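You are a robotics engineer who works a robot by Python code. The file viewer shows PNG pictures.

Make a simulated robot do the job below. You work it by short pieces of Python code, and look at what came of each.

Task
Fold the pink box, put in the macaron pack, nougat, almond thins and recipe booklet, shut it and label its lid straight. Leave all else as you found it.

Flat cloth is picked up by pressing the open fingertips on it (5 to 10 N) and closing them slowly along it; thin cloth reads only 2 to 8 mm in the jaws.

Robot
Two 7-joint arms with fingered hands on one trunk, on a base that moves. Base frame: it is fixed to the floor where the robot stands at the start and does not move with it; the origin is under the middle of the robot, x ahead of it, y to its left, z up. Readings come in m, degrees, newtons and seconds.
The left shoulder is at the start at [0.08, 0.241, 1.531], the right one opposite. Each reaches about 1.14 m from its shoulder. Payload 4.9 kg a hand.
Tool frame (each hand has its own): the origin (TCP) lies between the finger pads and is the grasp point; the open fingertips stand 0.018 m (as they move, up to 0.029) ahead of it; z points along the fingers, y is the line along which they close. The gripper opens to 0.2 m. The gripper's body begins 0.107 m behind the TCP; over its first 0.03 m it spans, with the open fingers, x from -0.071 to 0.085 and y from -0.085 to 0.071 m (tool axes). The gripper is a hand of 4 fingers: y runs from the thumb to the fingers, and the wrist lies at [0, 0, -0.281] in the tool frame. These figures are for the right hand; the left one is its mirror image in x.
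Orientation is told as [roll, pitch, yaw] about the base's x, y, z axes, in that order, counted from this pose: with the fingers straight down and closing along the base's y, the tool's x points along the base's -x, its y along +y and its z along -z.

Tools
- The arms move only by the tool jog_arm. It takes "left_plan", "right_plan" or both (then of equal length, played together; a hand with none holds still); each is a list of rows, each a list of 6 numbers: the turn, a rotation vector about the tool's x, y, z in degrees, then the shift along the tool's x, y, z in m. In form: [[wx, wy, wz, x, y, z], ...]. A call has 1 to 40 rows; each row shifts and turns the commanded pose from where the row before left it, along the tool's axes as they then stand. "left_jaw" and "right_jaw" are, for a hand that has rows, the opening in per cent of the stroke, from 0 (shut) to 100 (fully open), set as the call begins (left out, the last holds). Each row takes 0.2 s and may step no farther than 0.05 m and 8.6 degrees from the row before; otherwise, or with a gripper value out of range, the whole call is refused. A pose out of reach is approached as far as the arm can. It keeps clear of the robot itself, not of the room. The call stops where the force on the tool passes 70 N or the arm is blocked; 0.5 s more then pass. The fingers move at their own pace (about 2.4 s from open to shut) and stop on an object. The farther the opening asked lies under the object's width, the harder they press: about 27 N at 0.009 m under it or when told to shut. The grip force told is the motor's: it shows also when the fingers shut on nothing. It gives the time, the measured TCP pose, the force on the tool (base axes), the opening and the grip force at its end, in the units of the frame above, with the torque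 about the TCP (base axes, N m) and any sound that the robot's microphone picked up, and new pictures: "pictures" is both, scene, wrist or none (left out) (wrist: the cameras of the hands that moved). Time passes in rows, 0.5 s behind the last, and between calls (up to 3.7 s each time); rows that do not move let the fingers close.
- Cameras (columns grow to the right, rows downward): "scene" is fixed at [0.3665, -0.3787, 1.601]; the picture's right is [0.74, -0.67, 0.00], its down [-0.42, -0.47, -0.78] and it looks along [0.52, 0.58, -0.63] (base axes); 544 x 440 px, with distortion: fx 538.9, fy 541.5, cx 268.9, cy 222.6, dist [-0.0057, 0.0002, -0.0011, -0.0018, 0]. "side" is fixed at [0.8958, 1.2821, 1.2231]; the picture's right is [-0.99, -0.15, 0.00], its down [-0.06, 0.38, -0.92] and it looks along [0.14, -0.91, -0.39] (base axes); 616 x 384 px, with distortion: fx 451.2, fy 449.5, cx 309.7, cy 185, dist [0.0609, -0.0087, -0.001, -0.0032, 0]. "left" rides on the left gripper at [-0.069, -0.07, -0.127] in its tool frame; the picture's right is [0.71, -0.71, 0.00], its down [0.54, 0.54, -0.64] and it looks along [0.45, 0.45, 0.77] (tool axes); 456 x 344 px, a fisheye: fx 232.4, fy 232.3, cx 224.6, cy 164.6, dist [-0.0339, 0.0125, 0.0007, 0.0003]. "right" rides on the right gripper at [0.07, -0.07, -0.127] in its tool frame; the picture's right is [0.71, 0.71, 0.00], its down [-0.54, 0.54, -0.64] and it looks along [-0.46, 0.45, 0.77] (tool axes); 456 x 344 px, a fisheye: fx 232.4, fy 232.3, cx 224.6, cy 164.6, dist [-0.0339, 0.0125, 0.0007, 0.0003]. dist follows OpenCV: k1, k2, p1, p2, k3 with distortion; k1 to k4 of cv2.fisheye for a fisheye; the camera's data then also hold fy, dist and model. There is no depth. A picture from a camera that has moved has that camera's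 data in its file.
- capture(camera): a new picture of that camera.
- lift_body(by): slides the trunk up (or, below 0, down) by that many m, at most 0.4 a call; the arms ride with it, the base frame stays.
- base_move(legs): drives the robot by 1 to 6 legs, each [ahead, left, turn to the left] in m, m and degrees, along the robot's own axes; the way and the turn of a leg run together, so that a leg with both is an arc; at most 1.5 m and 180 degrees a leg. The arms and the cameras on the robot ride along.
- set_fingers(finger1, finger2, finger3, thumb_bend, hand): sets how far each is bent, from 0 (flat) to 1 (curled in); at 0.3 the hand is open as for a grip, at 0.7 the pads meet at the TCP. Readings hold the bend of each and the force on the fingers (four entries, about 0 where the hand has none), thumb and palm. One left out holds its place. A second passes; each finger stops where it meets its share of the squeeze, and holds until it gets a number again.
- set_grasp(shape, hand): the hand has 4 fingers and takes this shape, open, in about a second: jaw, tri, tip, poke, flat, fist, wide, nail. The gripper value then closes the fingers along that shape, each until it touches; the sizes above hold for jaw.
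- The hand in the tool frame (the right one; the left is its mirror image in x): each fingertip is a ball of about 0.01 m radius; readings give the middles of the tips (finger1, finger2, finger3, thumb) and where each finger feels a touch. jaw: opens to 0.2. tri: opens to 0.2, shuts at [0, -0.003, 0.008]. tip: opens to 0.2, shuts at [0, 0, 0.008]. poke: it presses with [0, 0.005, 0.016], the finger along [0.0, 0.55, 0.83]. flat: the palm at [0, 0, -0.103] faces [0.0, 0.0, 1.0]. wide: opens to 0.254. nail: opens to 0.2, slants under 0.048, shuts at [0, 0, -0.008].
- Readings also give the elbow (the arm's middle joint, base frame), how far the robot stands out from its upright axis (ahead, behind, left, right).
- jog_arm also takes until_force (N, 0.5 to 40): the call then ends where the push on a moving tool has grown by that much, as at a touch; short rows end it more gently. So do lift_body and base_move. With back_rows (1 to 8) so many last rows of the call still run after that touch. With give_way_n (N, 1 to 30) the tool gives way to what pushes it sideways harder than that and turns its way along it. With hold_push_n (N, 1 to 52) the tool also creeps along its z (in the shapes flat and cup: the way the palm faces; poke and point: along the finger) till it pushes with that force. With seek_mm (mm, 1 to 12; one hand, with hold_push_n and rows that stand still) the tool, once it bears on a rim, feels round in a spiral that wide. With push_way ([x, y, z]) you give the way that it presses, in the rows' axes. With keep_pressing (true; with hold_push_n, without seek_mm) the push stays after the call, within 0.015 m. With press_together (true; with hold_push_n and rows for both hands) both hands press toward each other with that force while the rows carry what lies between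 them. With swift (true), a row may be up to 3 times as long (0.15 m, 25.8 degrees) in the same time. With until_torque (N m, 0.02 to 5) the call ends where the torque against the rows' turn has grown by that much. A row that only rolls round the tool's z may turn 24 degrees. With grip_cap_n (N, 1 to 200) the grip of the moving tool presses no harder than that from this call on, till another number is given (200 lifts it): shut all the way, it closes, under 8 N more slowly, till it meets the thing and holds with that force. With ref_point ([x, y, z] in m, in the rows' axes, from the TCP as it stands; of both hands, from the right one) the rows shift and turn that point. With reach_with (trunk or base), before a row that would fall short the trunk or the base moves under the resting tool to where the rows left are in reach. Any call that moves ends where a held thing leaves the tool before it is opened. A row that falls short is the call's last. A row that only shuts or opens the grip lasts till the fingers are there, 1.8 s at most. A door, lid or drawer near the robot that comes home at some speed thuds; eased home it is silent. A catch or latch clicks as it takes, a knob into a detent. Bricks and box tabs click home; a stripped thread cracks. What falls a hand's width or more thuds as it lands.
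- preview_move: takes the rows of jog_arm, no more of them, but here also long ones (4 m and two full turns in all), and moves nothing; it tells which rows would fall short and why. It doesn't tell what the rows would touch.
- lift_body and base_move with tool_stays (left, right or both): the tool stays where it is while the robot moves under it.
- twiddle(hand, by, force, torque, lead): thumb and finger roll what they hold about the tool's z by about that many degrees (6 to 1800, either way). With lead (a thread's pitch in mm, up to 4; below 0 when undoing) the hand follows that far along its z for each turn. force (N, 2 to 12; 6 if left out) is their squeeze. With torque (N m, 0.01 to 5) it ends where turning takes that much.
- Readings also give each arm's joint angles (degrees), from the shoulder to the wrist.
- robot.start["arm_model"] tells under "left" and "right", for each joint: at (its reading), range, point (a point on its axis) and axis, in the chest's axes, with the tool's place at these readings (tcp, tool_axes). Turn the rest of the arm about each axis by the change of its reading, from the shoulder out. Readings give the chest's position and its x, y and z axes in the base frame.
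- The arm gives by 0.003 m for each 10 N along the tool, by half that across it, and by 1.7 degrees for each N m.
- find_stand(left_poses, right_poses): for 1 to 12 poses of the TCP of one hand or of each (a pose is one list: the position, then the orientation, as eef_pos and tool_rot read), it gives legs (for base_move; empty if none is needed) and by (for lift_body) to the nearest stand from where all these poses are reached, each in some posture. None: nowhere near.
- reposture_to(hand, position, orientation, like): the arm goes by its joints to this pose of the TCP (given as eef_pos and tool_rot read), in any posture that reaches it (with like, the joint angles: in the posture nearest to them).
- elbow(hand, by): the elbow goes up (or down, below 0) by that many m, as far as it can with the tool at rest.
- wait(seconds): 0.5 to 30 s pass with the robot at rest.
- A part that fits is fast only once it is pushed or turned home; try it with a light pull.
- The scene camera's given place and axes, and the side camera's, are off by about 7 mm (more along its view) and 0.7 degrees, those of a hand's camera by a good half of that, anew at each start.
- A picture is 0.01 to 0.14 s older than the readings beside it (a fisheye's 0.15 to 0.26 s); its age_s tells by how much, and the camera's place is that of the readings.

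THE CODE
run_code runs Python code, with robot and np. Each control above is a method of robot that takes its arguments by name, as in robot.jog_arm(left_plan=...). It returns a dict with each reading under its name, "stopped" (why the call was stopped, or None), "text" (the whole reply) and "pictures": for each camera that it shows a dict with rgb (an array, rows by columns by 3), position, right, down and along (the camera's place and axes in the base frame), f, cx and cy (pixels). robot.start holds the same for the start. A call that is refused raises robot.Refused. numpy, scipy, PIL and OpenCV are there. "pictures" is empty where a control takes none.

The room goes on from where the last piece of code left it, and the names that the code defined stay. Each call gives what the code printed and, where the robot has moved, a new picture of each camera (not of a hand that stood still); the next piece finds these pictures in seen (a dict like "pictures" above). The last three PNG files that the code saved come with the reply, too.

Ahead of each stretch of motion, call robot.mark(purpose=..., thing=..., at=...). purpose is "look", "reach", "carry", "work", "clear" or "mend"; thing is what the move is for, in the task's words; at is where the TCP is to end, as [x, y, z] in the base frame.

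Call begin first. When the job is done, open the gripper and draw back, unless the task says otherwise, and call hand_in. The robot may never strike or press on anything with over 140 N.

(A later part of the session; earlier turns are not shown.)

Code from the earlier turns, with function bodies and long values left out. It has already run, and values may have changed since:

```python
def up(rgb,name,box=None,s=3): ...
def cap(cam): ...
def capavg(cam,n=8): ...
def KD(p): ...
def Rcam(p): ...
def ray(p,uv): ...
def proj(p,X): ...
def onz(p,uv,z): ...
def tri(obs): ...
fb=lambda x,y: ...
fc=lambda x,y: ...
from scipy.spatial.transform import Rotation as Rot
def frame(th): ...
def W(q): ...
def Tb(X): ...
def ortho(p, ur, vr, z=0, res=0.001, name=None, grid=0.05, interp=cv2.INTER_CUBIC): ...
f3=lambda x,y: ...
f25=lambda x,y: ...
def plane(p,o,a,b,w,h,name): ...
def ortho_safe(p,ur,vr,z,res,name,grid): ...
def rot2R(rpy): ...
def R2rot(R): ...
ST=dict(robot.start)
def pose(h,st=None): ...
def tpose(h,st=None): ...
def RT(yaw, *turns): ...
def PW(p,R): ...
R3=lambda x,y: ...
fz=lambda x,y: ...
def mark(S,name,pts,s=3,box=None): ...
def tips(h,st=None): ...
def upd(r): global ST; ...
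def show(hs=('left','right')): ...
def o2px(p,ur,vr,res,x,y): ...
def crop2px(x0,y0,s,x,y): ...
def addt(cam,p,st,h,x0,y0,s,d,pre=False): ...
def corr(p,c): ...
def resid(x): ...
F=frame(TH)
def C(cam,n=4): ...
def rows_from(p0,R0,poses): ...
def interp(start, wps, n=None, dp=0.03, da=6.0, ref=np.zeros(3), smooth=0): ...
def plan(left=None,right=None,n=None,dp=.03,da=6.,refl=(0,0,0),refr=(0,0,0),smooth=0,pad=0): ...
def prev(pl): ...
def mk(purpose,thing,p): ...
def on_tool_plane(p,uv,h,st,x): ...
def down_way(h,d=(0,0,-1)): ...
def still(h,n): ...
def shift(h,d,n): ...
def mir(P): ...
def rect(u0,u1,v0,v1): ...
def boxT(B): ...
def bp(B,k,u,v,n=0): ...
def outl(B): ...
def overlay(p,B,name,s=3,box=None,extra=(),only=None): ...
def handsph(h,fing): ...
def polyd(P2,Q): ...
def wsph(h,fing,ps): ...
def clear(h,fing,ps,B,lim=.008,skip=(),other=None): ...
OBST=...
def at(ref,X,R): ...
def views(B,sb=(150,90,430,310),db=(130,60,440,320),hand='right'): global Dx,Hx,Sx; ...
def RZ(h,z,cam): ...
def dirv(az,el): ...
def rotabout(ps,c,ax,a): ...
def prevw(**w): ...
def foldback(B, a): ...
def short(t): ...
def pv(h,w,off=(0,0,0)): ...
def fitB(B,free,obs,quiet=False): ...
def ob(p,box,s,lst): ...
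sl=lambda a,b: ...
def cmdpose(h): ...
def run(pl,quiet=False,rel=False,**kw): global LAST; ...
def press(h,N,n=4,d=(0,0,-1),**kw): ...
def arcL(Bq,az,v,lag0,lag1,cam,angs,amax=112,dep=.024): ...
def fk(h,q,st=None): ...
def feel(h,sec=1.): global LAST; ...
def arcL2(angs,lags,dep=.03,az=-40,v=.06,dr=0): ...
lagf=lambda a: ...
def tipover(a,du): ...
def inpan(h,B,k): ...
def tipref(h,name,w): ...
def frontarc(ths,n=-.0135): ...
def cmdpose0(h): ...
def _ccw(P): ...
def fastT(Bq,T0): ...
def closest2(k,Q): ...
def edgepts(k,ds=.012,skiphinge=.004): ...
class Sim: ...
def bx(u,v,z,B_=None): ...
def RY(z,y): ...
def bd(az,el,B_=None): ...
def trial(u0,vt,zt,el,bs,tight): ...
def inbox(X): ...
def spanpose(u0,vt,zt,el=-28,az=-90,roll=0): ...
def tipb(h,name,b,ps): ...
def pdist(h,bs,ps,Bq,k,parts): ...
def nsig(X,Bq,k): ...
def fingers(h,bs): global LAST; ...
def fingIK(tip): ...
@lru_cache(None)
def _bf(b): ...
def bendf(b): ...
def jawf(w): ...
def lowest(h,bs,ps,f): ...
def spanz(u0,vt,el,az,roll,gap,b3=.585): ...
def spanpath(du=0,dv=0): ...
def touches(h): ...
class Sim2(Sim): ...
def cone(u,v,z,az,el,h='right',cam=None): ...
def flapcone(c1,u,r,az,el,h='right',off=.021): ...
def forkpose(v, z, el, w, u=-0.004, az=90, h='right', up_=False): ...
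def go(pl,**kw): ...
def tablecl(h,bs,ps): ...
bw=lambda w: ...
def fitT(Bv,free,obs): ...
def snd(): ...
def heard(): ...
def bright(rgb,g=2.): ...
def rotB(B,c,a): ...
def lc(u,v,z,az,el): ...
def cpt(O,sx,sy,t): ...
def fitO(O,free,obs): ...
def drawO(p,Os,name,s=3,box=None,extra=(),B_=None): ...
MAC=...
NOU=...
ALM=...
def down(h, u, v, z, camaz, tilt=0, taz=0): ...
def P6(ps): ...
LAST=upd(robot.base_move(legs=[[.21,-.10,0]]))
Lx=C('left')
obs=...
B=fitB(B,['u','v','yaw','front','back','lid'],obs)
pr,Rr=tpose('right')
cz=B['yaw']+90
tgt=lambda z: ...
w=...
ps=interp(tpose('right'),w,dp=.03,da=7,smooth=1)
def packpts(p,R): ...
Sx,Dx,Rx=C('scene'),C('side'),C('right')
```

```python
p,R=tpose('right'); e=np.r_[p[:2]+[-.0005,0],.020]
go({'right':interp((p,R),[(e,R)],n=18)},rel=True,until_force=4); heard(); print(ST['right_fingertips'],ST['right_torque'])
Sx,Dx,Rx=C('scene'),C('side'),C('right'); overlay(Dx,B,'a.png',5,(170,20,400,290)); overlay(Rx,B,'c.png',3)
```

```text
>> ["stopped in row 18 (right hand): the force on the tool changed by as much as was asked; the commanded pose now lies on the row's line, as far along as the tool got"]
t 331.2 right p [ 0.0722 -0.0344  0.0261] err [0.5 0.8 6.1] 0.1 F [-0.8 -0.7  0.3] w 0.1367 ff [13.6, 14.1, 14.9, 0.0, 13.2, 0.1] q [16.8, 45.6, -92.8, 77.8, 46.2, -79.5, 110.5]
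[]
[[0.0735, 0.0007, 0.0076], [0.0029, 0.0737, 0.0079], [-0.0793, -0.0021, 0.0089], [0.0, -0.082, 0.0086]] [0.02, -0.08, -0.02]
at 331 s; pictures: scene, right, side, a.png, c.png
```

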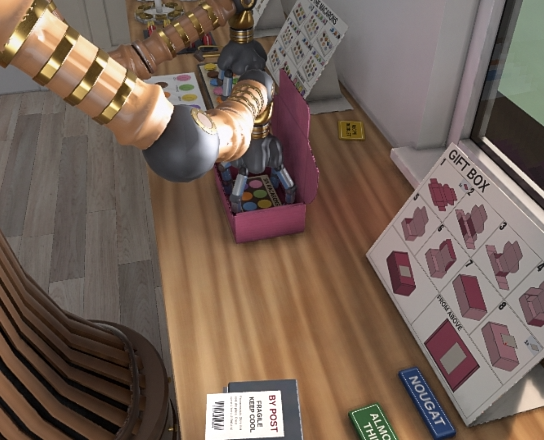

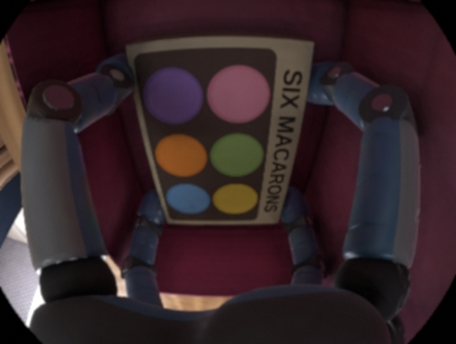

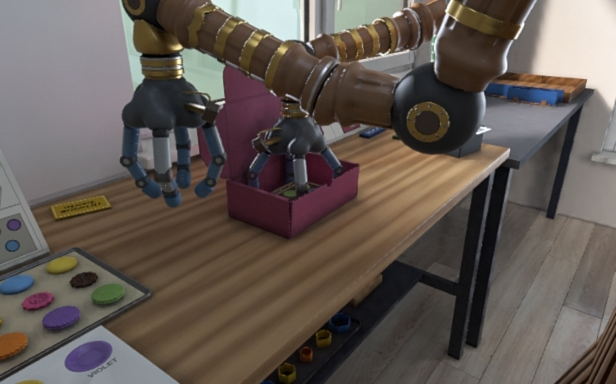

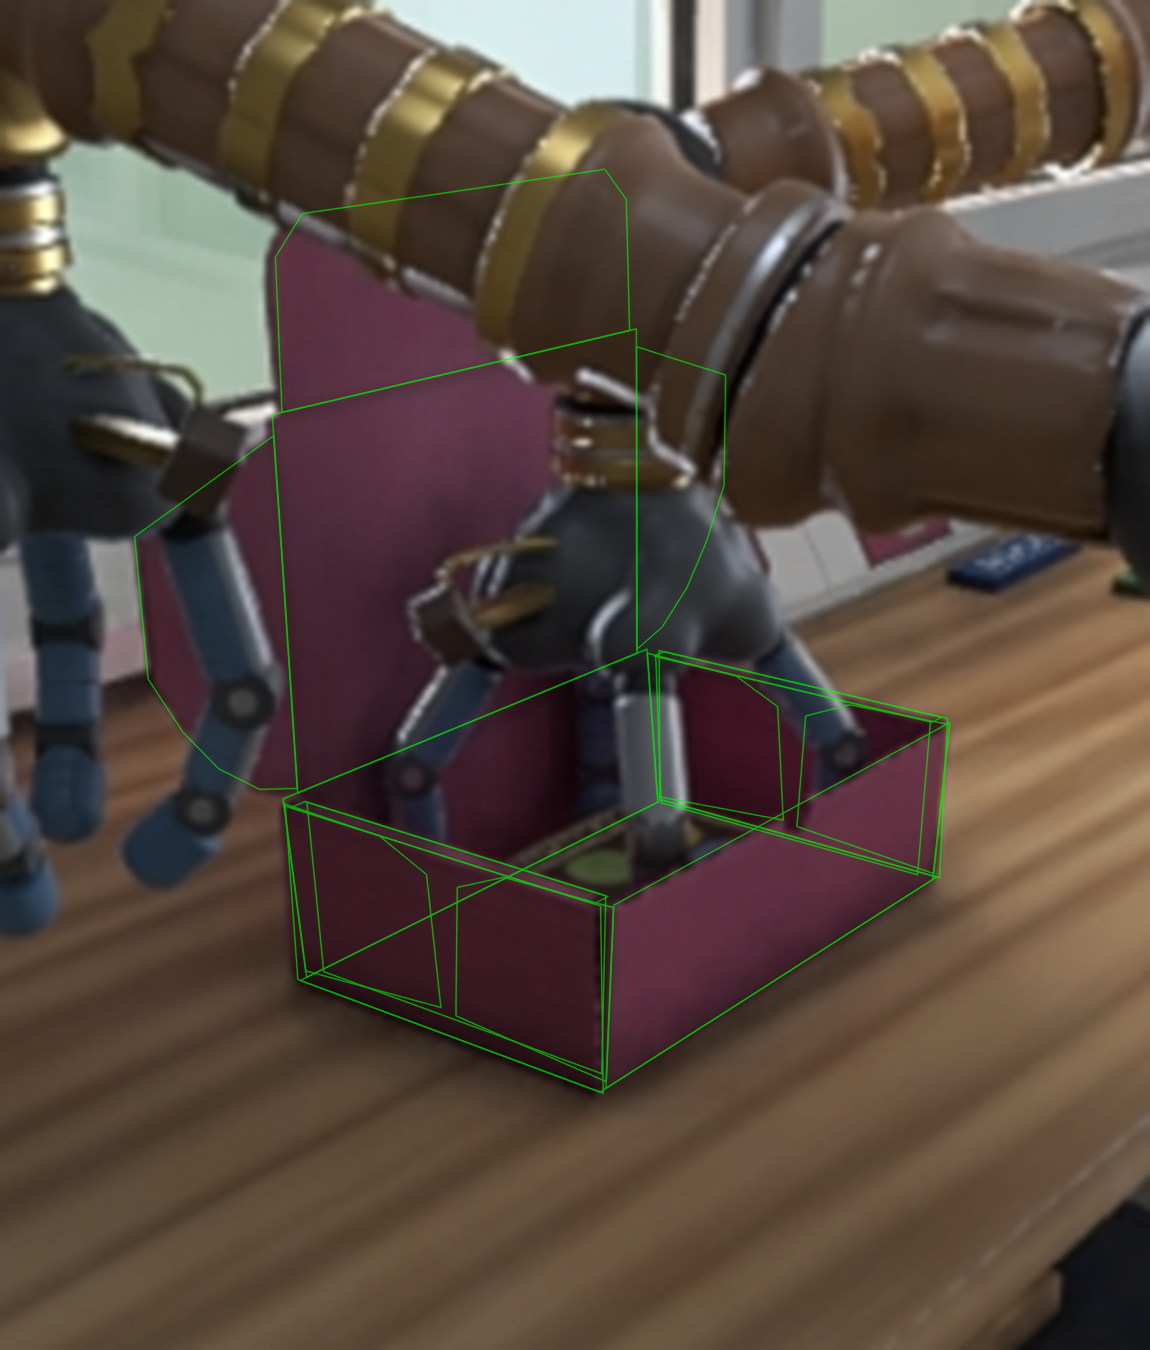

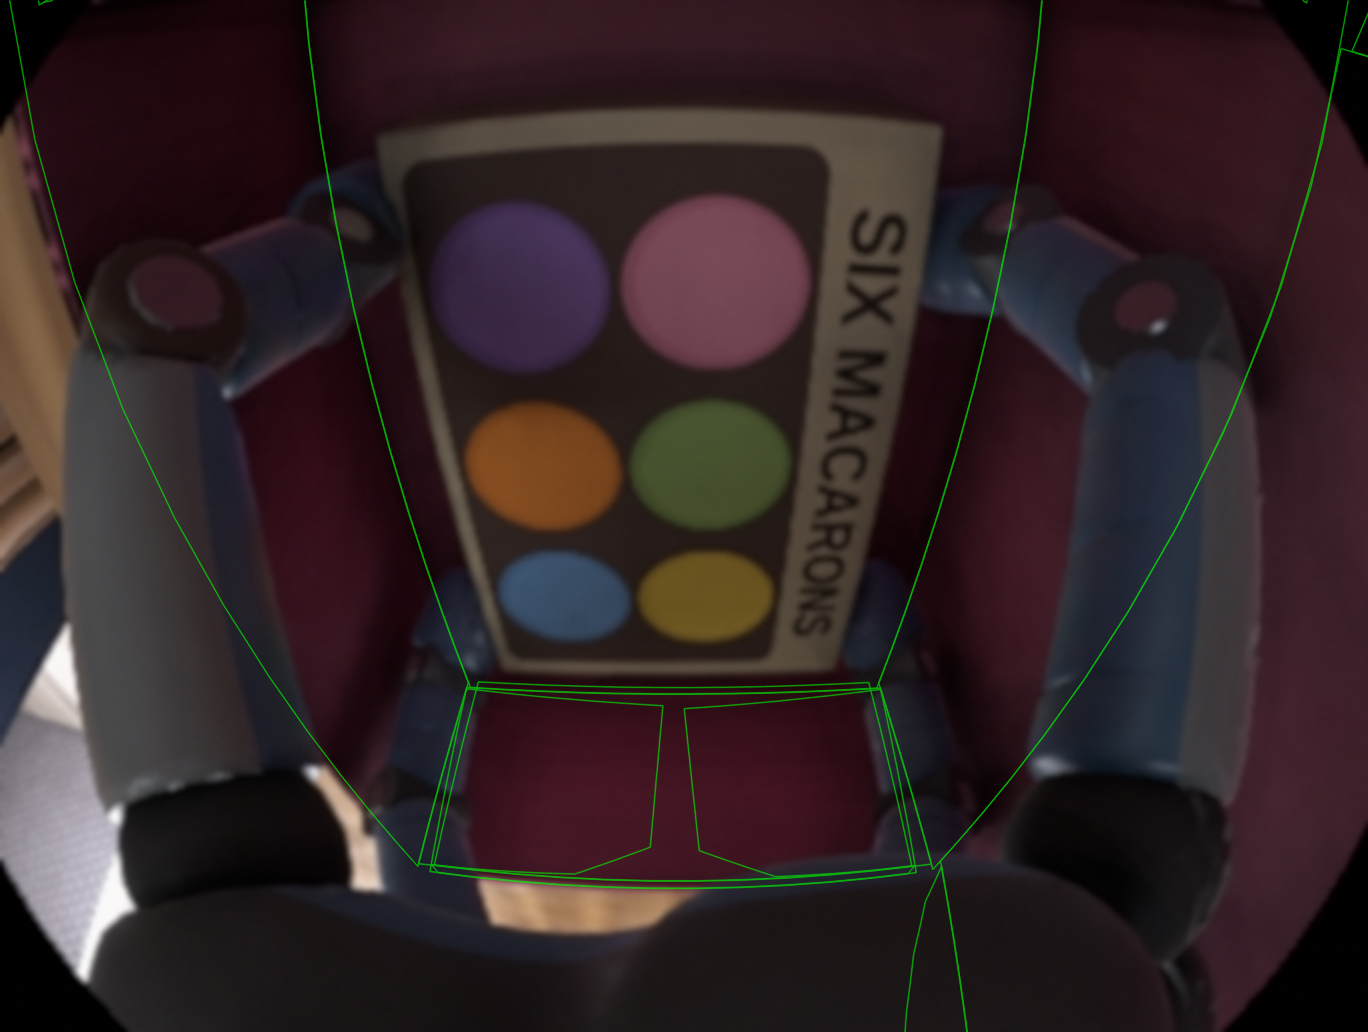

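```python
p,R=tpose('right')
up_=[(p+[0,0,z],R) for z in (0,0,0,.002,.008,.02,.038,.06,.08,.095)]
mk('clear','macaron pack',up_[-1][0])
go({'right':up_},rel=True,right_jaw=76.5); heard()
MACb=dict(u=B['u']-.002,v=B['v']+.003,yaw=B['yaw']+90,a=.15,b=.1,h=.028,z=.002)
Rx=C('right'); drawO(Rx,[MACb],'a.png',3,B_=B)
hov=down('right',NOU['u']-.012,NOU['v'],.075,182)
w=[down('right',.05,-.12,.135,100),down('right',.08,-.32,.14,135),down('right',.16,-.55,.12,172),hov]
ps=interp(tpose('right'),w,dp=.04,da=8,smooth=1)
for q in ps: print(q[0].round(3),clear('right',[jawf(.12)]*4,q,B,.01))
print(len(ps),prev({'right':ps})[:300]); print(pv('right',w+[down('right',NOU['u']-.002,NOU['v'],.0135,182)]))
```

```text
t 334.5 right p [ 0.0727 -0.0348  0.1187] err [ 0.6 -0.4 -2.4] 0.1 F [0.1 0.4 0. ] w 0.1549 ff [0.1, 0.0, 0.0, 0.0, 0.0, 0.0] q [19.4, 49.5, -90.2, 89.0, 49.2, -89.2, 114.1]
[]
[ 0.063 -0.07   0.129] []
[ 0.056 -0.106  0.137] []
[ 0.055 -0.142  0.143] []
[ 0.059 -0.179  0.144] ['f20-wR(in) 6', 'f21-wR(in) 6']
[ 0.065 -0.217  0.145] []
[ 0.07  -0.254  0.146] []
[ 0.076 -0.292  0.147] []
[ 0.084 -0.329  0.146] []
[ 0.095 -0.365  0.144] []
[ 0.108 -0.4    0.141] []
[ 0.12  -0.436  0.138] []
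[ 0.133 -0.472  0.135] []
[ 0.145 -0.507  0.132] []
[ 0.159 -0.542  0.126] []
[ 0.175 -0.573  0.114] []
[ 0.193 -0.603  0.099] []
[ 0.211 -0.632  0.083] []
17 every row is in reach
right fingertips at the last pose, as now bent (base frame): [[0.854, -0.098, 0.876], [0.963, -0.153, 0.876], [0.908, -0.263, 0.875], [0.798, -0.207, 0.875]]
(8, 'every row is in reach')
at 334 s; pictures: scene, right, side, a.png
```

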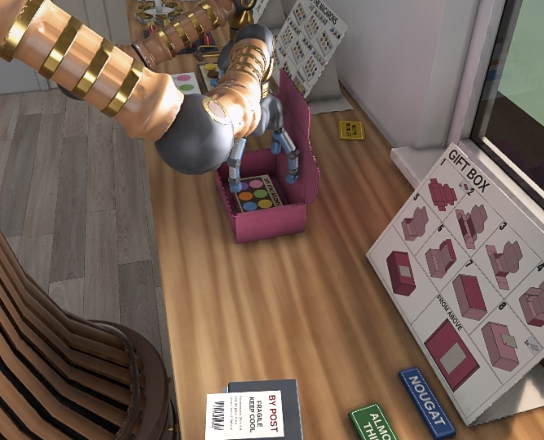

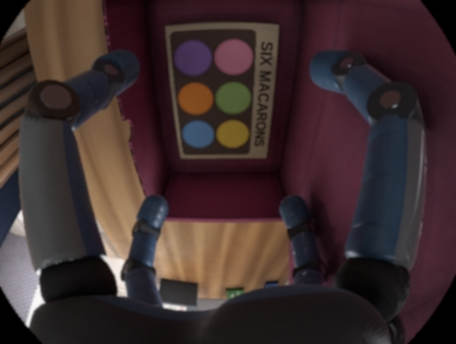

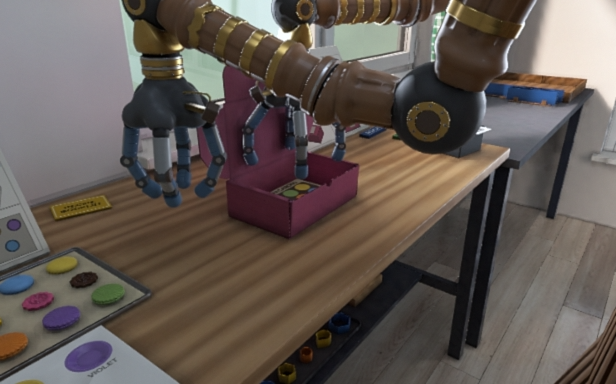

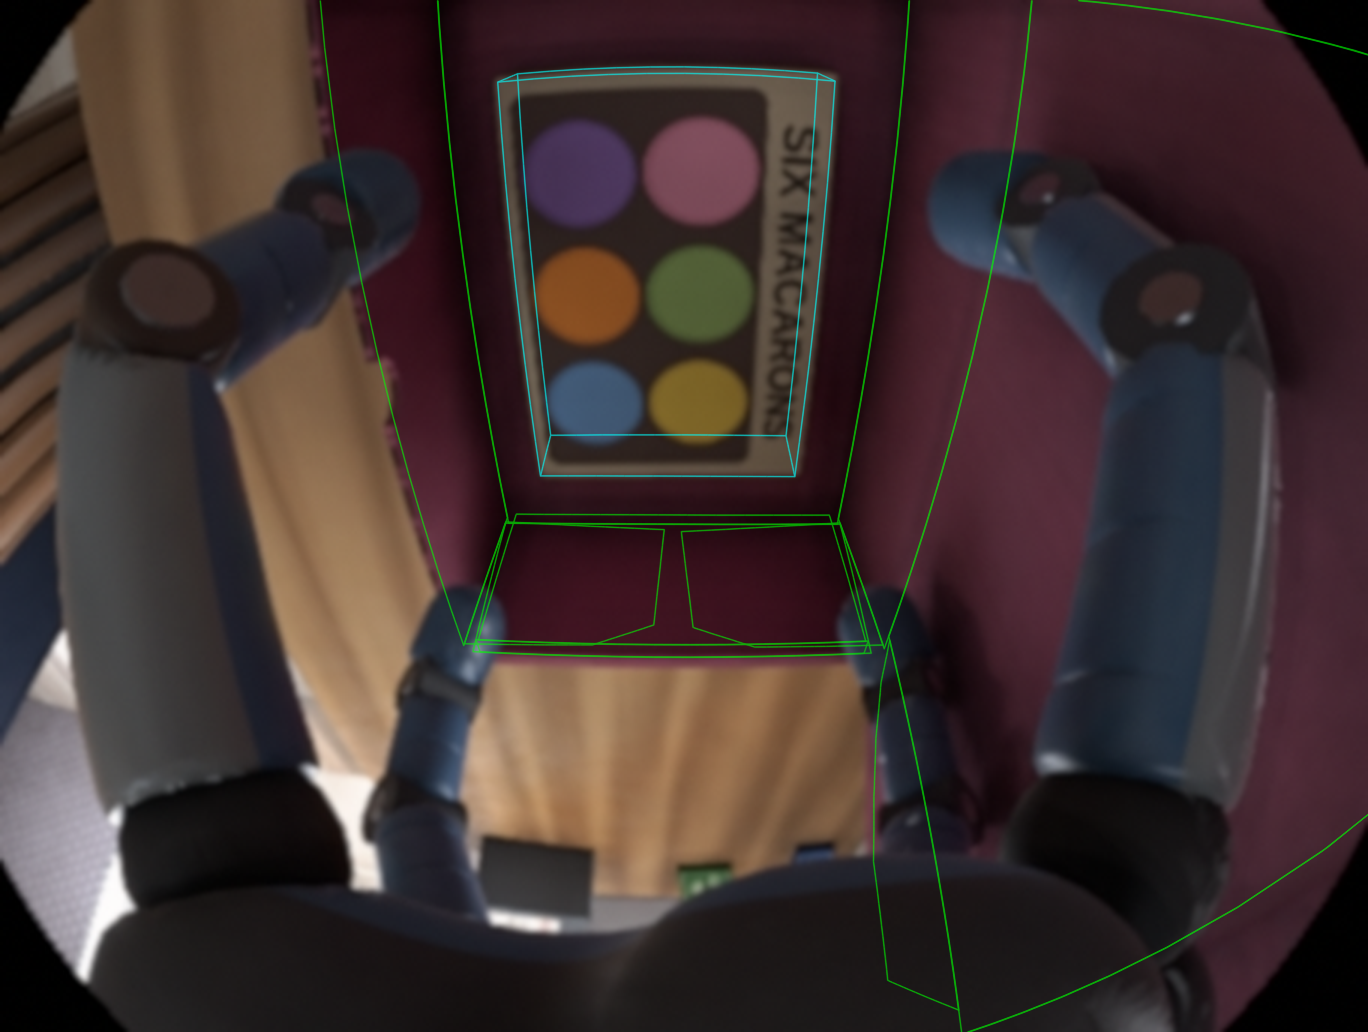

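```python
w=[down('right',.04,-.12,.135,98),down('right',.06,-.32,.14,135),down('right',.16,-.55,.12,172),hov]
ps=interp(tpose('right'),w,dp=.042,da=8,smooth=1)
mk('reach','nougat',[NOU['u'],NOU['v'],.02])
go({'right':ps},rel=True,right_jaw=37); heard()
Rx=C('right'); drawO(Rx,[NOU,ALM],'a.png',3,extra=[[.263,-.26,0],[.27,-.68,0],[.268,-.55,0]])
```

```text
t 338.2 right p [ 0.2088 -0.6366  0.084 ] err [-2. -5.  1.] 0.2 F [0.3 0.6 0. ] w 0.0735 ff [0.1, 0.0, 0.1, 0.0, 0.1, 0.0] q [55.2, 68.9, -107.8, 58.9, 79.6, -64.3, -37.2]
[]
at 338 s; pictures: scene, right, side, a.png
```

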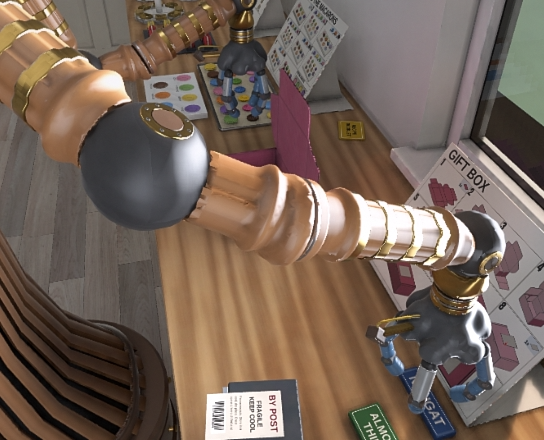

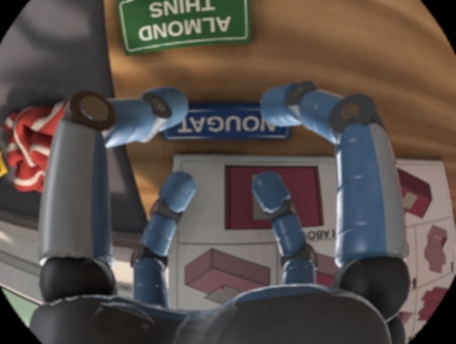

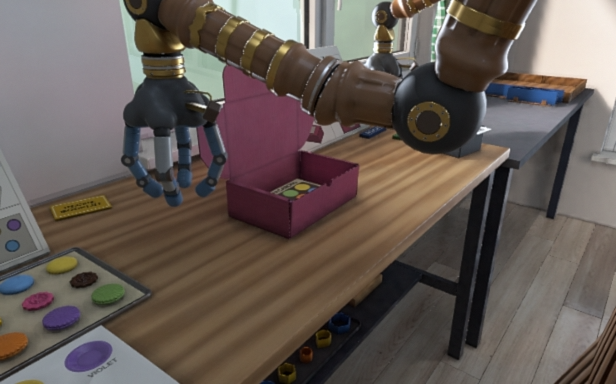

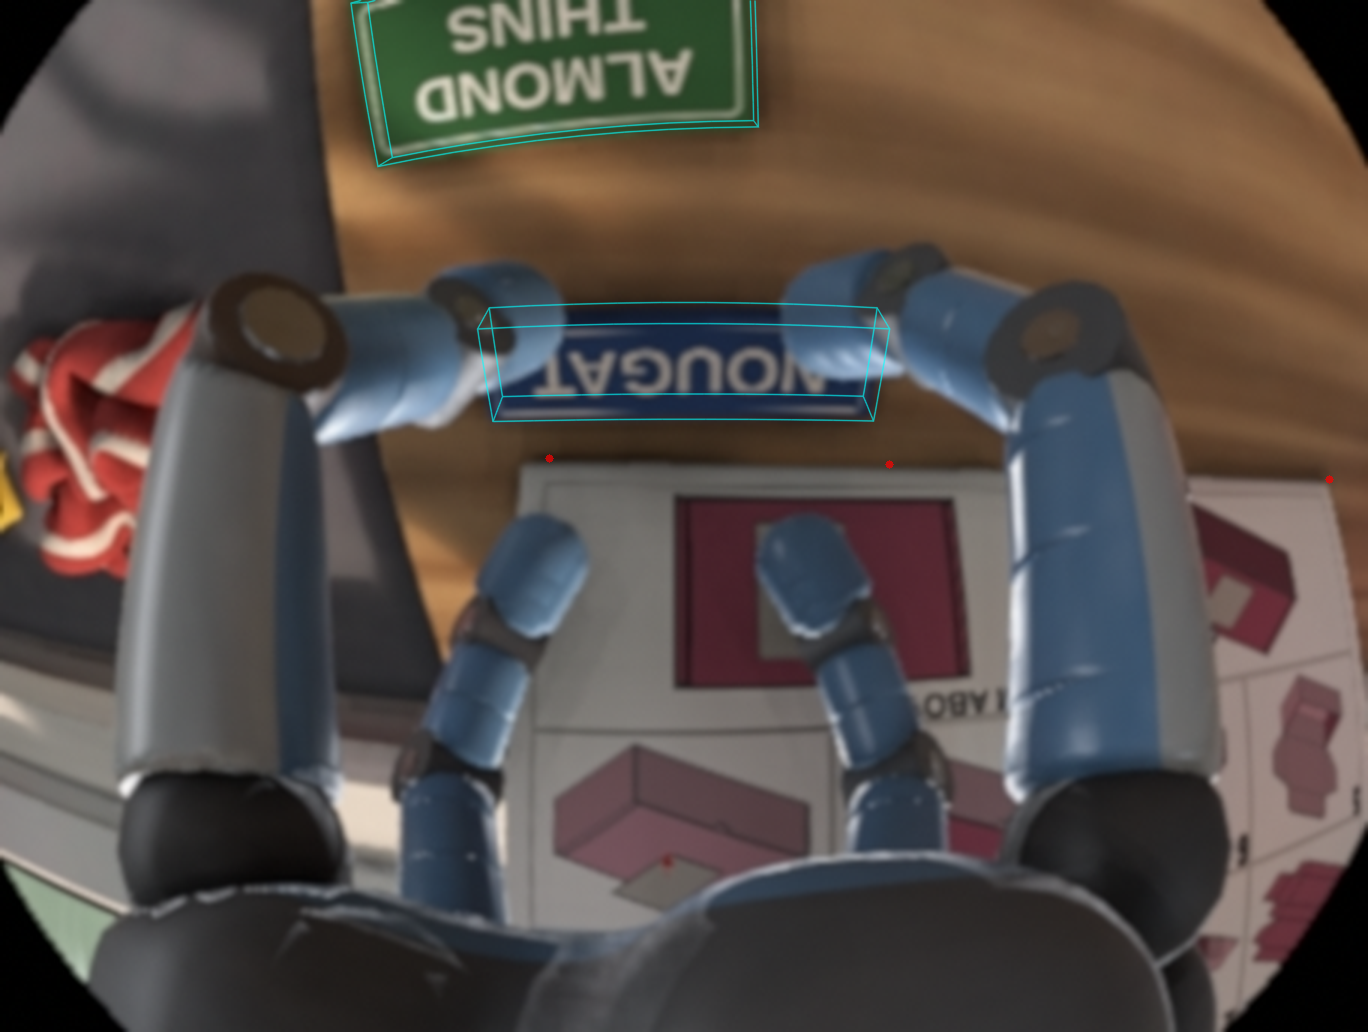

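```python
p,R=tpose('right'); g=down('right',NOU['u']-.0005,NOU['v'],.0138,182)
m=(np.r_[g[0][:2]+[-.001,0],.045],g[1])
go({'right':interp((p,R),[m],n=3)+interp(m,[g],n=4)},rel=True); 
Rx=C('right'); drawO(Rx,[NOU,ALM],'a.png',3); Rsheet=Rx
if abs(ST['right_force'][2])<2.5 and max(ST['right_finger forces'])<1:
    go(still('right',4),rel=True,right_jaw=15,grip_cap_n=10); print(ST['right_fingertips'],ST['right_touch'])
    Rx=C('right'); drawO(Rx,[NOU,ALM],'b.png',3)
```

```text
t 340.6 right p [ 0.2223 -0.6262  0.0198] err [-0.1  5.5 -2. ] 0.4 F [-1.8 -0.1  0.7] w 0.0736 ff [0.0, 0.1, 0.9, 0.0, 0.1, 0.0] q [47.3, 63.4, -106.2, 43.7, 81.5, -60.1, -44.2]
t 342.2 right p [ 0.2225 -0.6262  0.0196] err [ 0.2  0.  -0.2] 0.1 F [-0.6 -0.6  0. ] w 0.0532 ff [7.3, 7.4, 7.8, 0.0, 8.0, 0.0] q [47.2, 63.3, -106.2, 43.5, 81.7, -60.1, -44.4]
[[0.0338, -0.0032, 0.0069], [-0.003, 0.0329, 0.0064], [-0.0338, 0.0022, 0.0068], [-0.0002, -0.0345, 0.0071]] [[0.0282, 0.0036, 0.0065], [0.0015, 0.0279, 0.0076], [-0.0294, -0.0023, 0.0072], [-0.0052, -0.0296, 0.0071]]
at 342 s; pictures: scene, right, side, a.png, b.png
```

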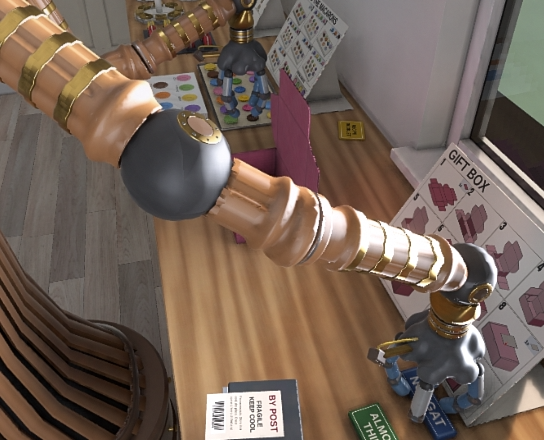

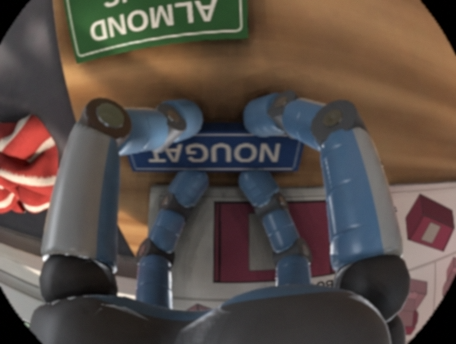

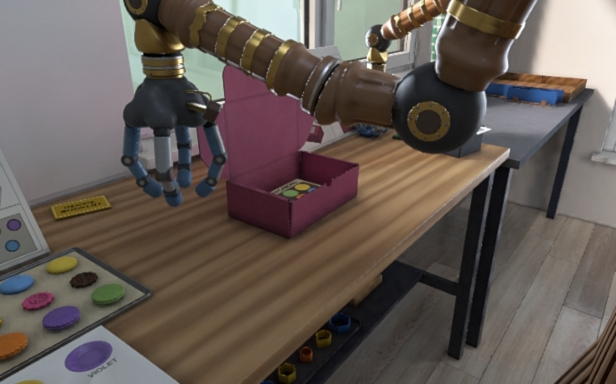

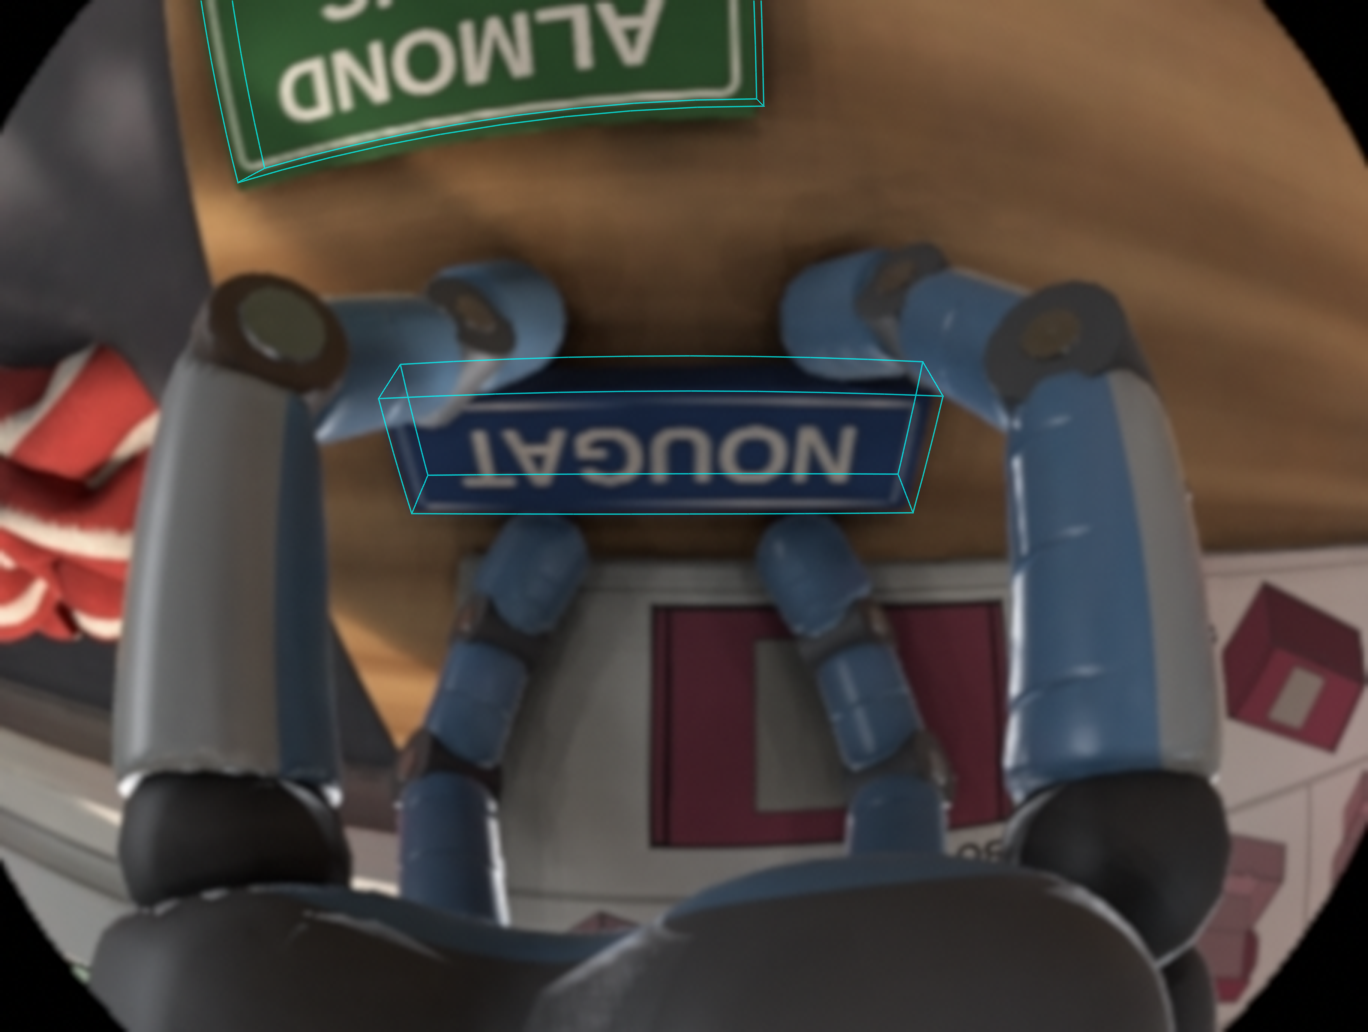

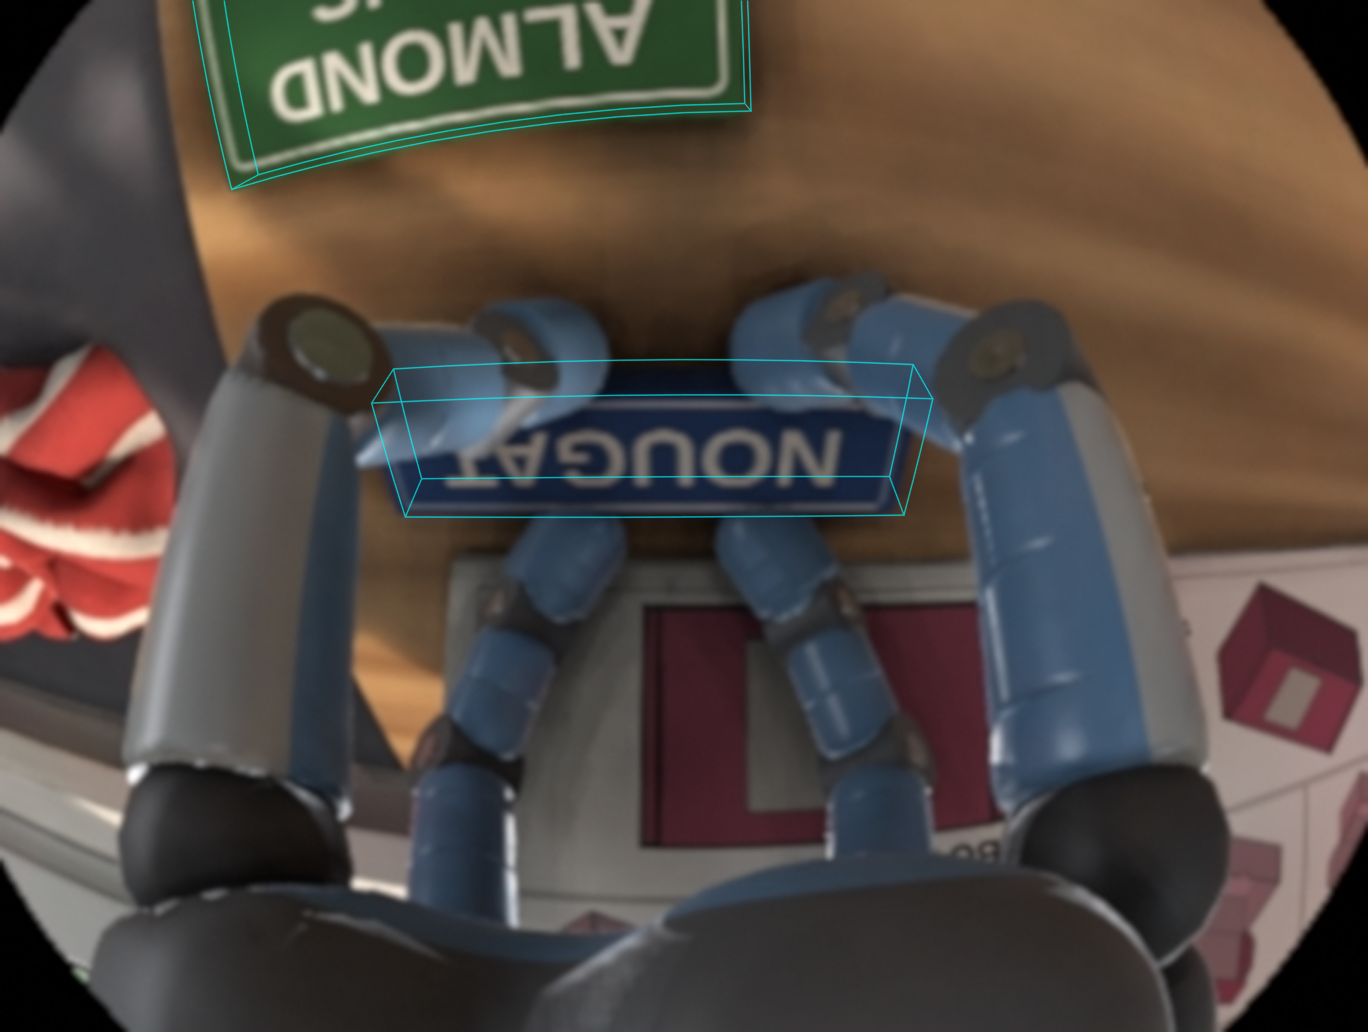

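```python
CMD={'left':None,'right':None}
def cur(h): return CMD[h] if CMD[h] is not None else tpose(h)
def ga(pl,check=True,**kw):
    global LAST
    rows={h+'_plan':rows_from(*cur(h),ps) for h,ps in pl.items()}
    if check:
        t=robot.preview_move(**rows)['text']; assert t.startswith('every row is in reach'),t[:400]
    LAST=upd(robot.jog_arm(**rows,**kw))
    extra=[l for l in LAST['text'].split('\n') if not l.startswith(('left_','right_','t:','trunk travel','robot x','stands out','chest ','left joints allow','right joints allow'))]
    if extra: print('>>',extra)
    for h,ps in pl.items():
        p,R=tpose(h); CMD[h]=ps[-1] if not (LAST['stopped'] or extra or 'hold_push_n' in kw or 'give_way_n' in kw) else None
        print('t',ST['t'],h,'p',p.round(4),'err',((p-ps[-1][0])*1000).round(1),round(float(np.degrees(Rot.from_matrix(R.T@ps[-1][1]).magnitude())),1),'F',(F@np.array(ST.get(h+'_mean force',ST[h+'_force']))).round(1),'w',ST[h+'_grip_width'],'ff',ST[h+'_finger forces'],'q',ST[h+'_joint angles'])
    return LAST
p,R=tpose('right'); cz=270+B['yaw']
tn=lambda z:down('right',*bx(0,-.042,0)[:2],z,cz)
w=[(p+[-.003,0,.025],R),down('right',.19,-.60,.085,188),down('right',.11,-.42,.125,220),down('right',.055,-.22,.125,255),down('right',*bx(-.01,-.075,0)[:2],.115,cz-2),tn(.10),tn(.065)]
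ps=interp((p,R),w,dp=.036,da=8,smooth=1)
for q in ps: print(q[0].round(3),clear('right',[bendf(.6)]*4,q,B,.006),'nougat ends',inbox(np.array([q[0]+q[1]@(R.T@np.array([0,s,-.0196])) for s in(-.0705,.0595)])).round(3).tolist())
mk('carry','nougat',tn(.043)[0])
ga({'right':ps+[ps[-1]]*2}); print(ST['right_fingertips'])
Rx=C('right'); drawO(Rx,[MACb],'a.png',3,B_=B)
```

```text
[ 0.212 -0.619  0.051] [] nougat ends [[0.129, -0.656, 0.032], [0.129, -0.526, 0.032]]
[ 0.198 -0.604  0.078] [] nougat ends [[0.119, -0.641, 0.058], [0.111, -0.511, 0.058]]
[ 0.183 -0.581  0.095] [] nougat ends [[0.11, -0.616, 0.075], [0.092, -0.488, 0.075]]
[ 0.168 -0.551  0.104] [] nougat ends [[0.103, -0.585, 0.085], [0.072, -0.459, 0.084]]
[ 0.154 -0.519  0.111] [] nougat ends [[0.096, -0.551, 0.092], [0.053, -0.428, 0.091]]
[ 0.14  -0.487  0.118] [] nougat ends [[0.089, -0.516, 0.099], [0.034, -0.398, 0.098]]
[ 0.125 -0.455  0.125] [] nougat ends [[0.082, -0.48, 0.106], [0.015, -0.369, 0.105]]
[ 0.112 -0.422  0.131] [] nougat ends [[0.075, -0.443, 0.111], [-0.003, -0.339, 0.111]]
[ 0.101 -0.388  0.133] [] nougat ends [[0.07, -0.405, 0.114], [-0.018, -0.309, 0.113]]
[ 0.092 -0.354  0.133] [] nougat ends [[0.067, -0.365, 0.114], [-0.031, -0.279, 0.113]]
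[ 0.082 -0.32   0.133] [] nougat ends [[0.062, -0.325, 0.114], [-0.044, -0.249, 0.113]]
[ 0.073 -0.285  0.133] [] nougat ends [[0.058, -0.284, 0.114], [-0.056, -0.22, 0.113]]
[ 0.064 -0.251  0.133] [] nougat ends [[0.052, -0.242, 0.114], [-0.067, -0.191, 0.113]]
[ 0.058 -0.216  0.132] [] nougat ends [[0.05, -0.201, 0.113], [-0.074, -0.162, 0.112]]
[ 0.058 -0.181  0.129] [] nougat ends [[0.052, -0.16, 0.11], [-0.075, -0.131, 0.11]]
[ 0.061 -0.145  0.126] [] nougat ends [[0.057, -0.119, 0.107], [-0.072, -0.101, 0.106]]
[ 0.065 -0.111  0.12 ] [] nougat ends [[0.062, -0.079, 0.101], [-0.068, -0.071, 0.1]]
[ 0.071 -0.086  0.103] [] nougat ends [[0.068, -0.052, 0.084], [-0.062, -0.048, 0.083]]
[ 0.073 -0.078  0.073] [] nougat ends [[0.071, -0.044, 0.054], [-0.059, -0.04, 0.053]]
t 347.3 right p [ 0.0705 -0.0776  0.0731] err [-2.4  0.4  0.1] 0.4 F [ 0.2 -0.4 -1. ] w 0.0522 ff [10.5, 11.0, 10.5, 0.0, 10.9, 0.1] q [19.2, 67.4, -115.0, 88.4, 65.3, -66.3, -56.5]
[[0.0336, -0.001, 0.0075], [-0.0021, 0.0335, 0.0068], [-0.0342, 0.0008, 0.0065], [-0.0011, -0.0347, 0.0068]]
at 347 s; pictures: scene, right, side, a.png
```

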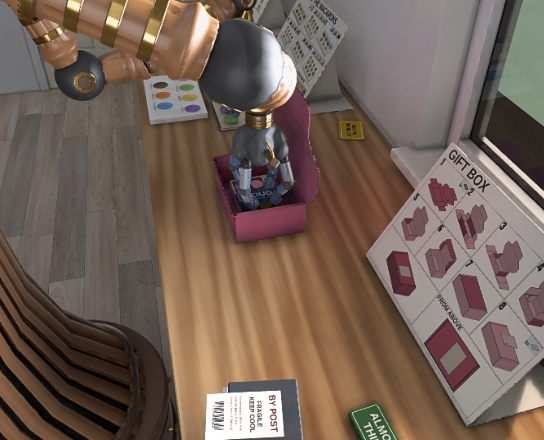

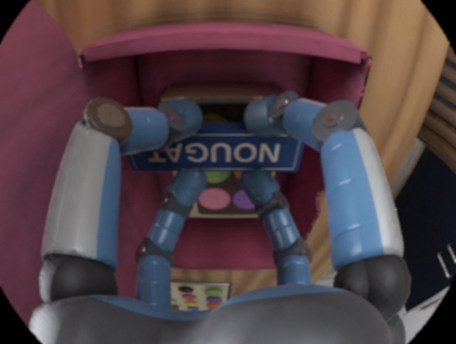

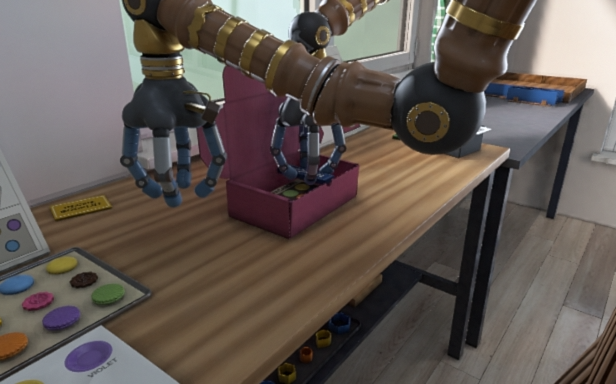

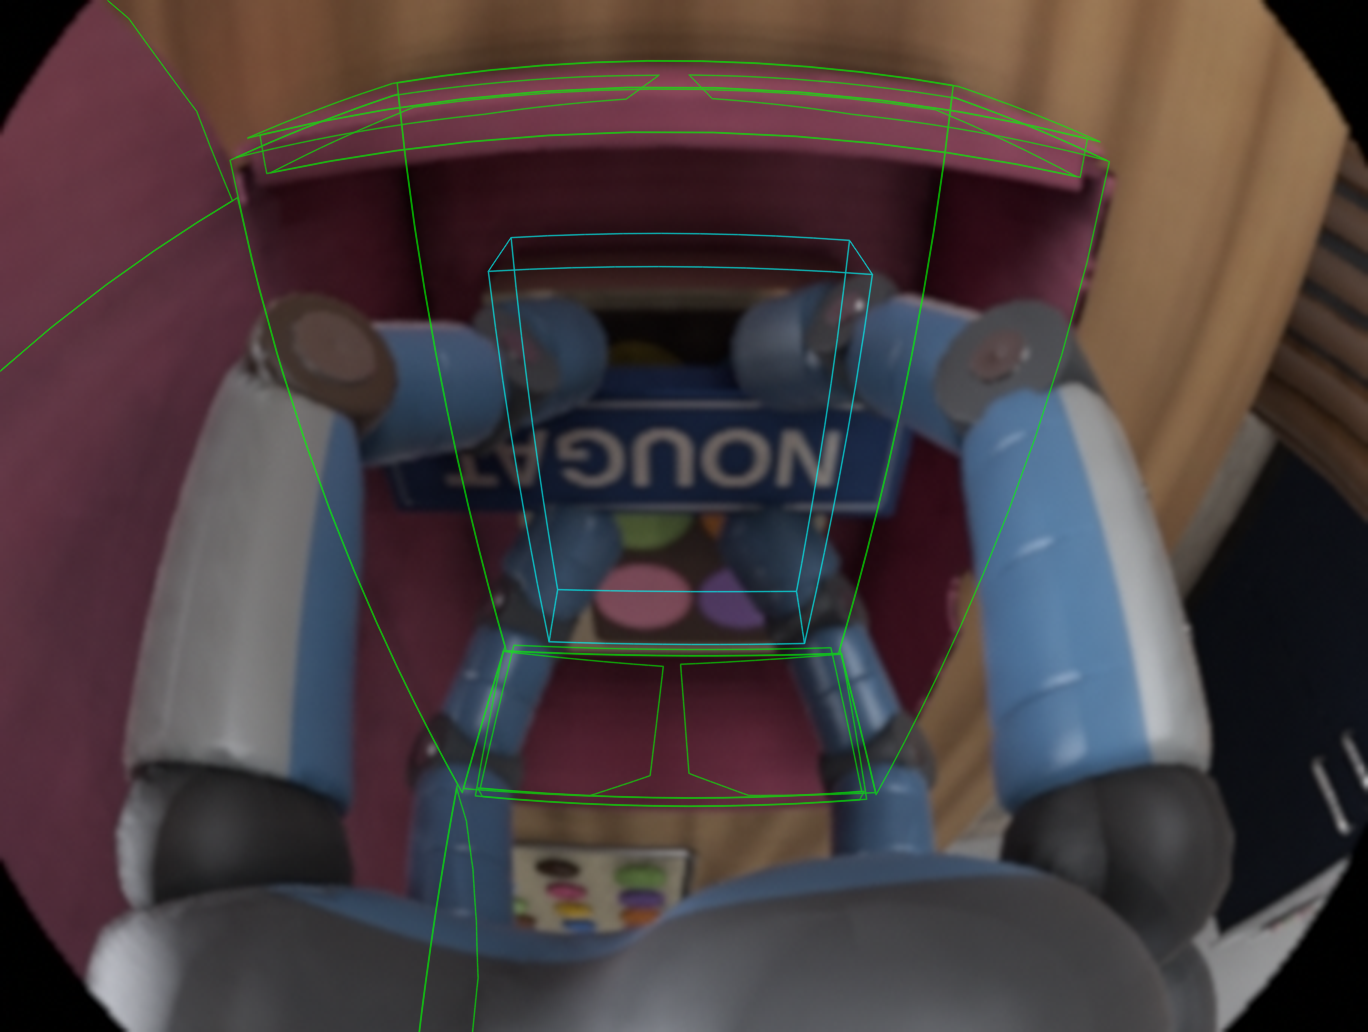

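```python
p,R=cur('right')
ga({'right':interp((p,R),[(np.r_[p[:2]+[.001,.001],.046],R)],n=6)},until_force=2.5)
assert LAST['stopped'] or tpose('right')[0][2]<.052
p,R=tpose('right'); print(p)
up_=[(p+[0,0,z],R) for z in (0,0,.001,.006,.02,.04,.062)]
mk('clear','nougat',up_[-1][0])
ga({'right':up_},right_jaw=35); heard()
NOUb=dict(u=p[0]+.0055,v=p[1],yaw=B['yaw'],a=.13,b=.035,h=.016,z=.031)
Rx=C('right'); drawO(Rx,[MACb,NOUb],'a.png',3,B_=B)
```

```text
>> ["stopped in row 6 (right hand): the force on the tool changed by as much as was asked; the commanded pose now lies on the row's line, as far along as the tool got"]
t 349.2 right p [ 0.0713 -0.0774  0.0497] err [-2.6 -0.4  3.7] 0.5 F [ 0.2 -0.4 -1. ] w 0.0533 ff [10.6, 11.2, 11.4, 0.0, 11.9, 0.0] q [18.1, 65.9, -116.1, 85.5, 64.8, -64.3, -57.2]
[ 0.0713 -0.0774  0.0497]
t 351.9 right p [ 0.0699 -0.0776  0.1125] err [-1.4 -0.2  0.8] 0.0 F [ 0.2 -0.4 -1. ] w 0.0688 ff [0.1, 0.1, 0.1, 0.1, 0.0, 0.1] q [20.1, 70.6, -113.9, 92.8, 67.2, -68.5, -54.8]
[]
at 352 s; pictures: scene, right, side, a.png
```

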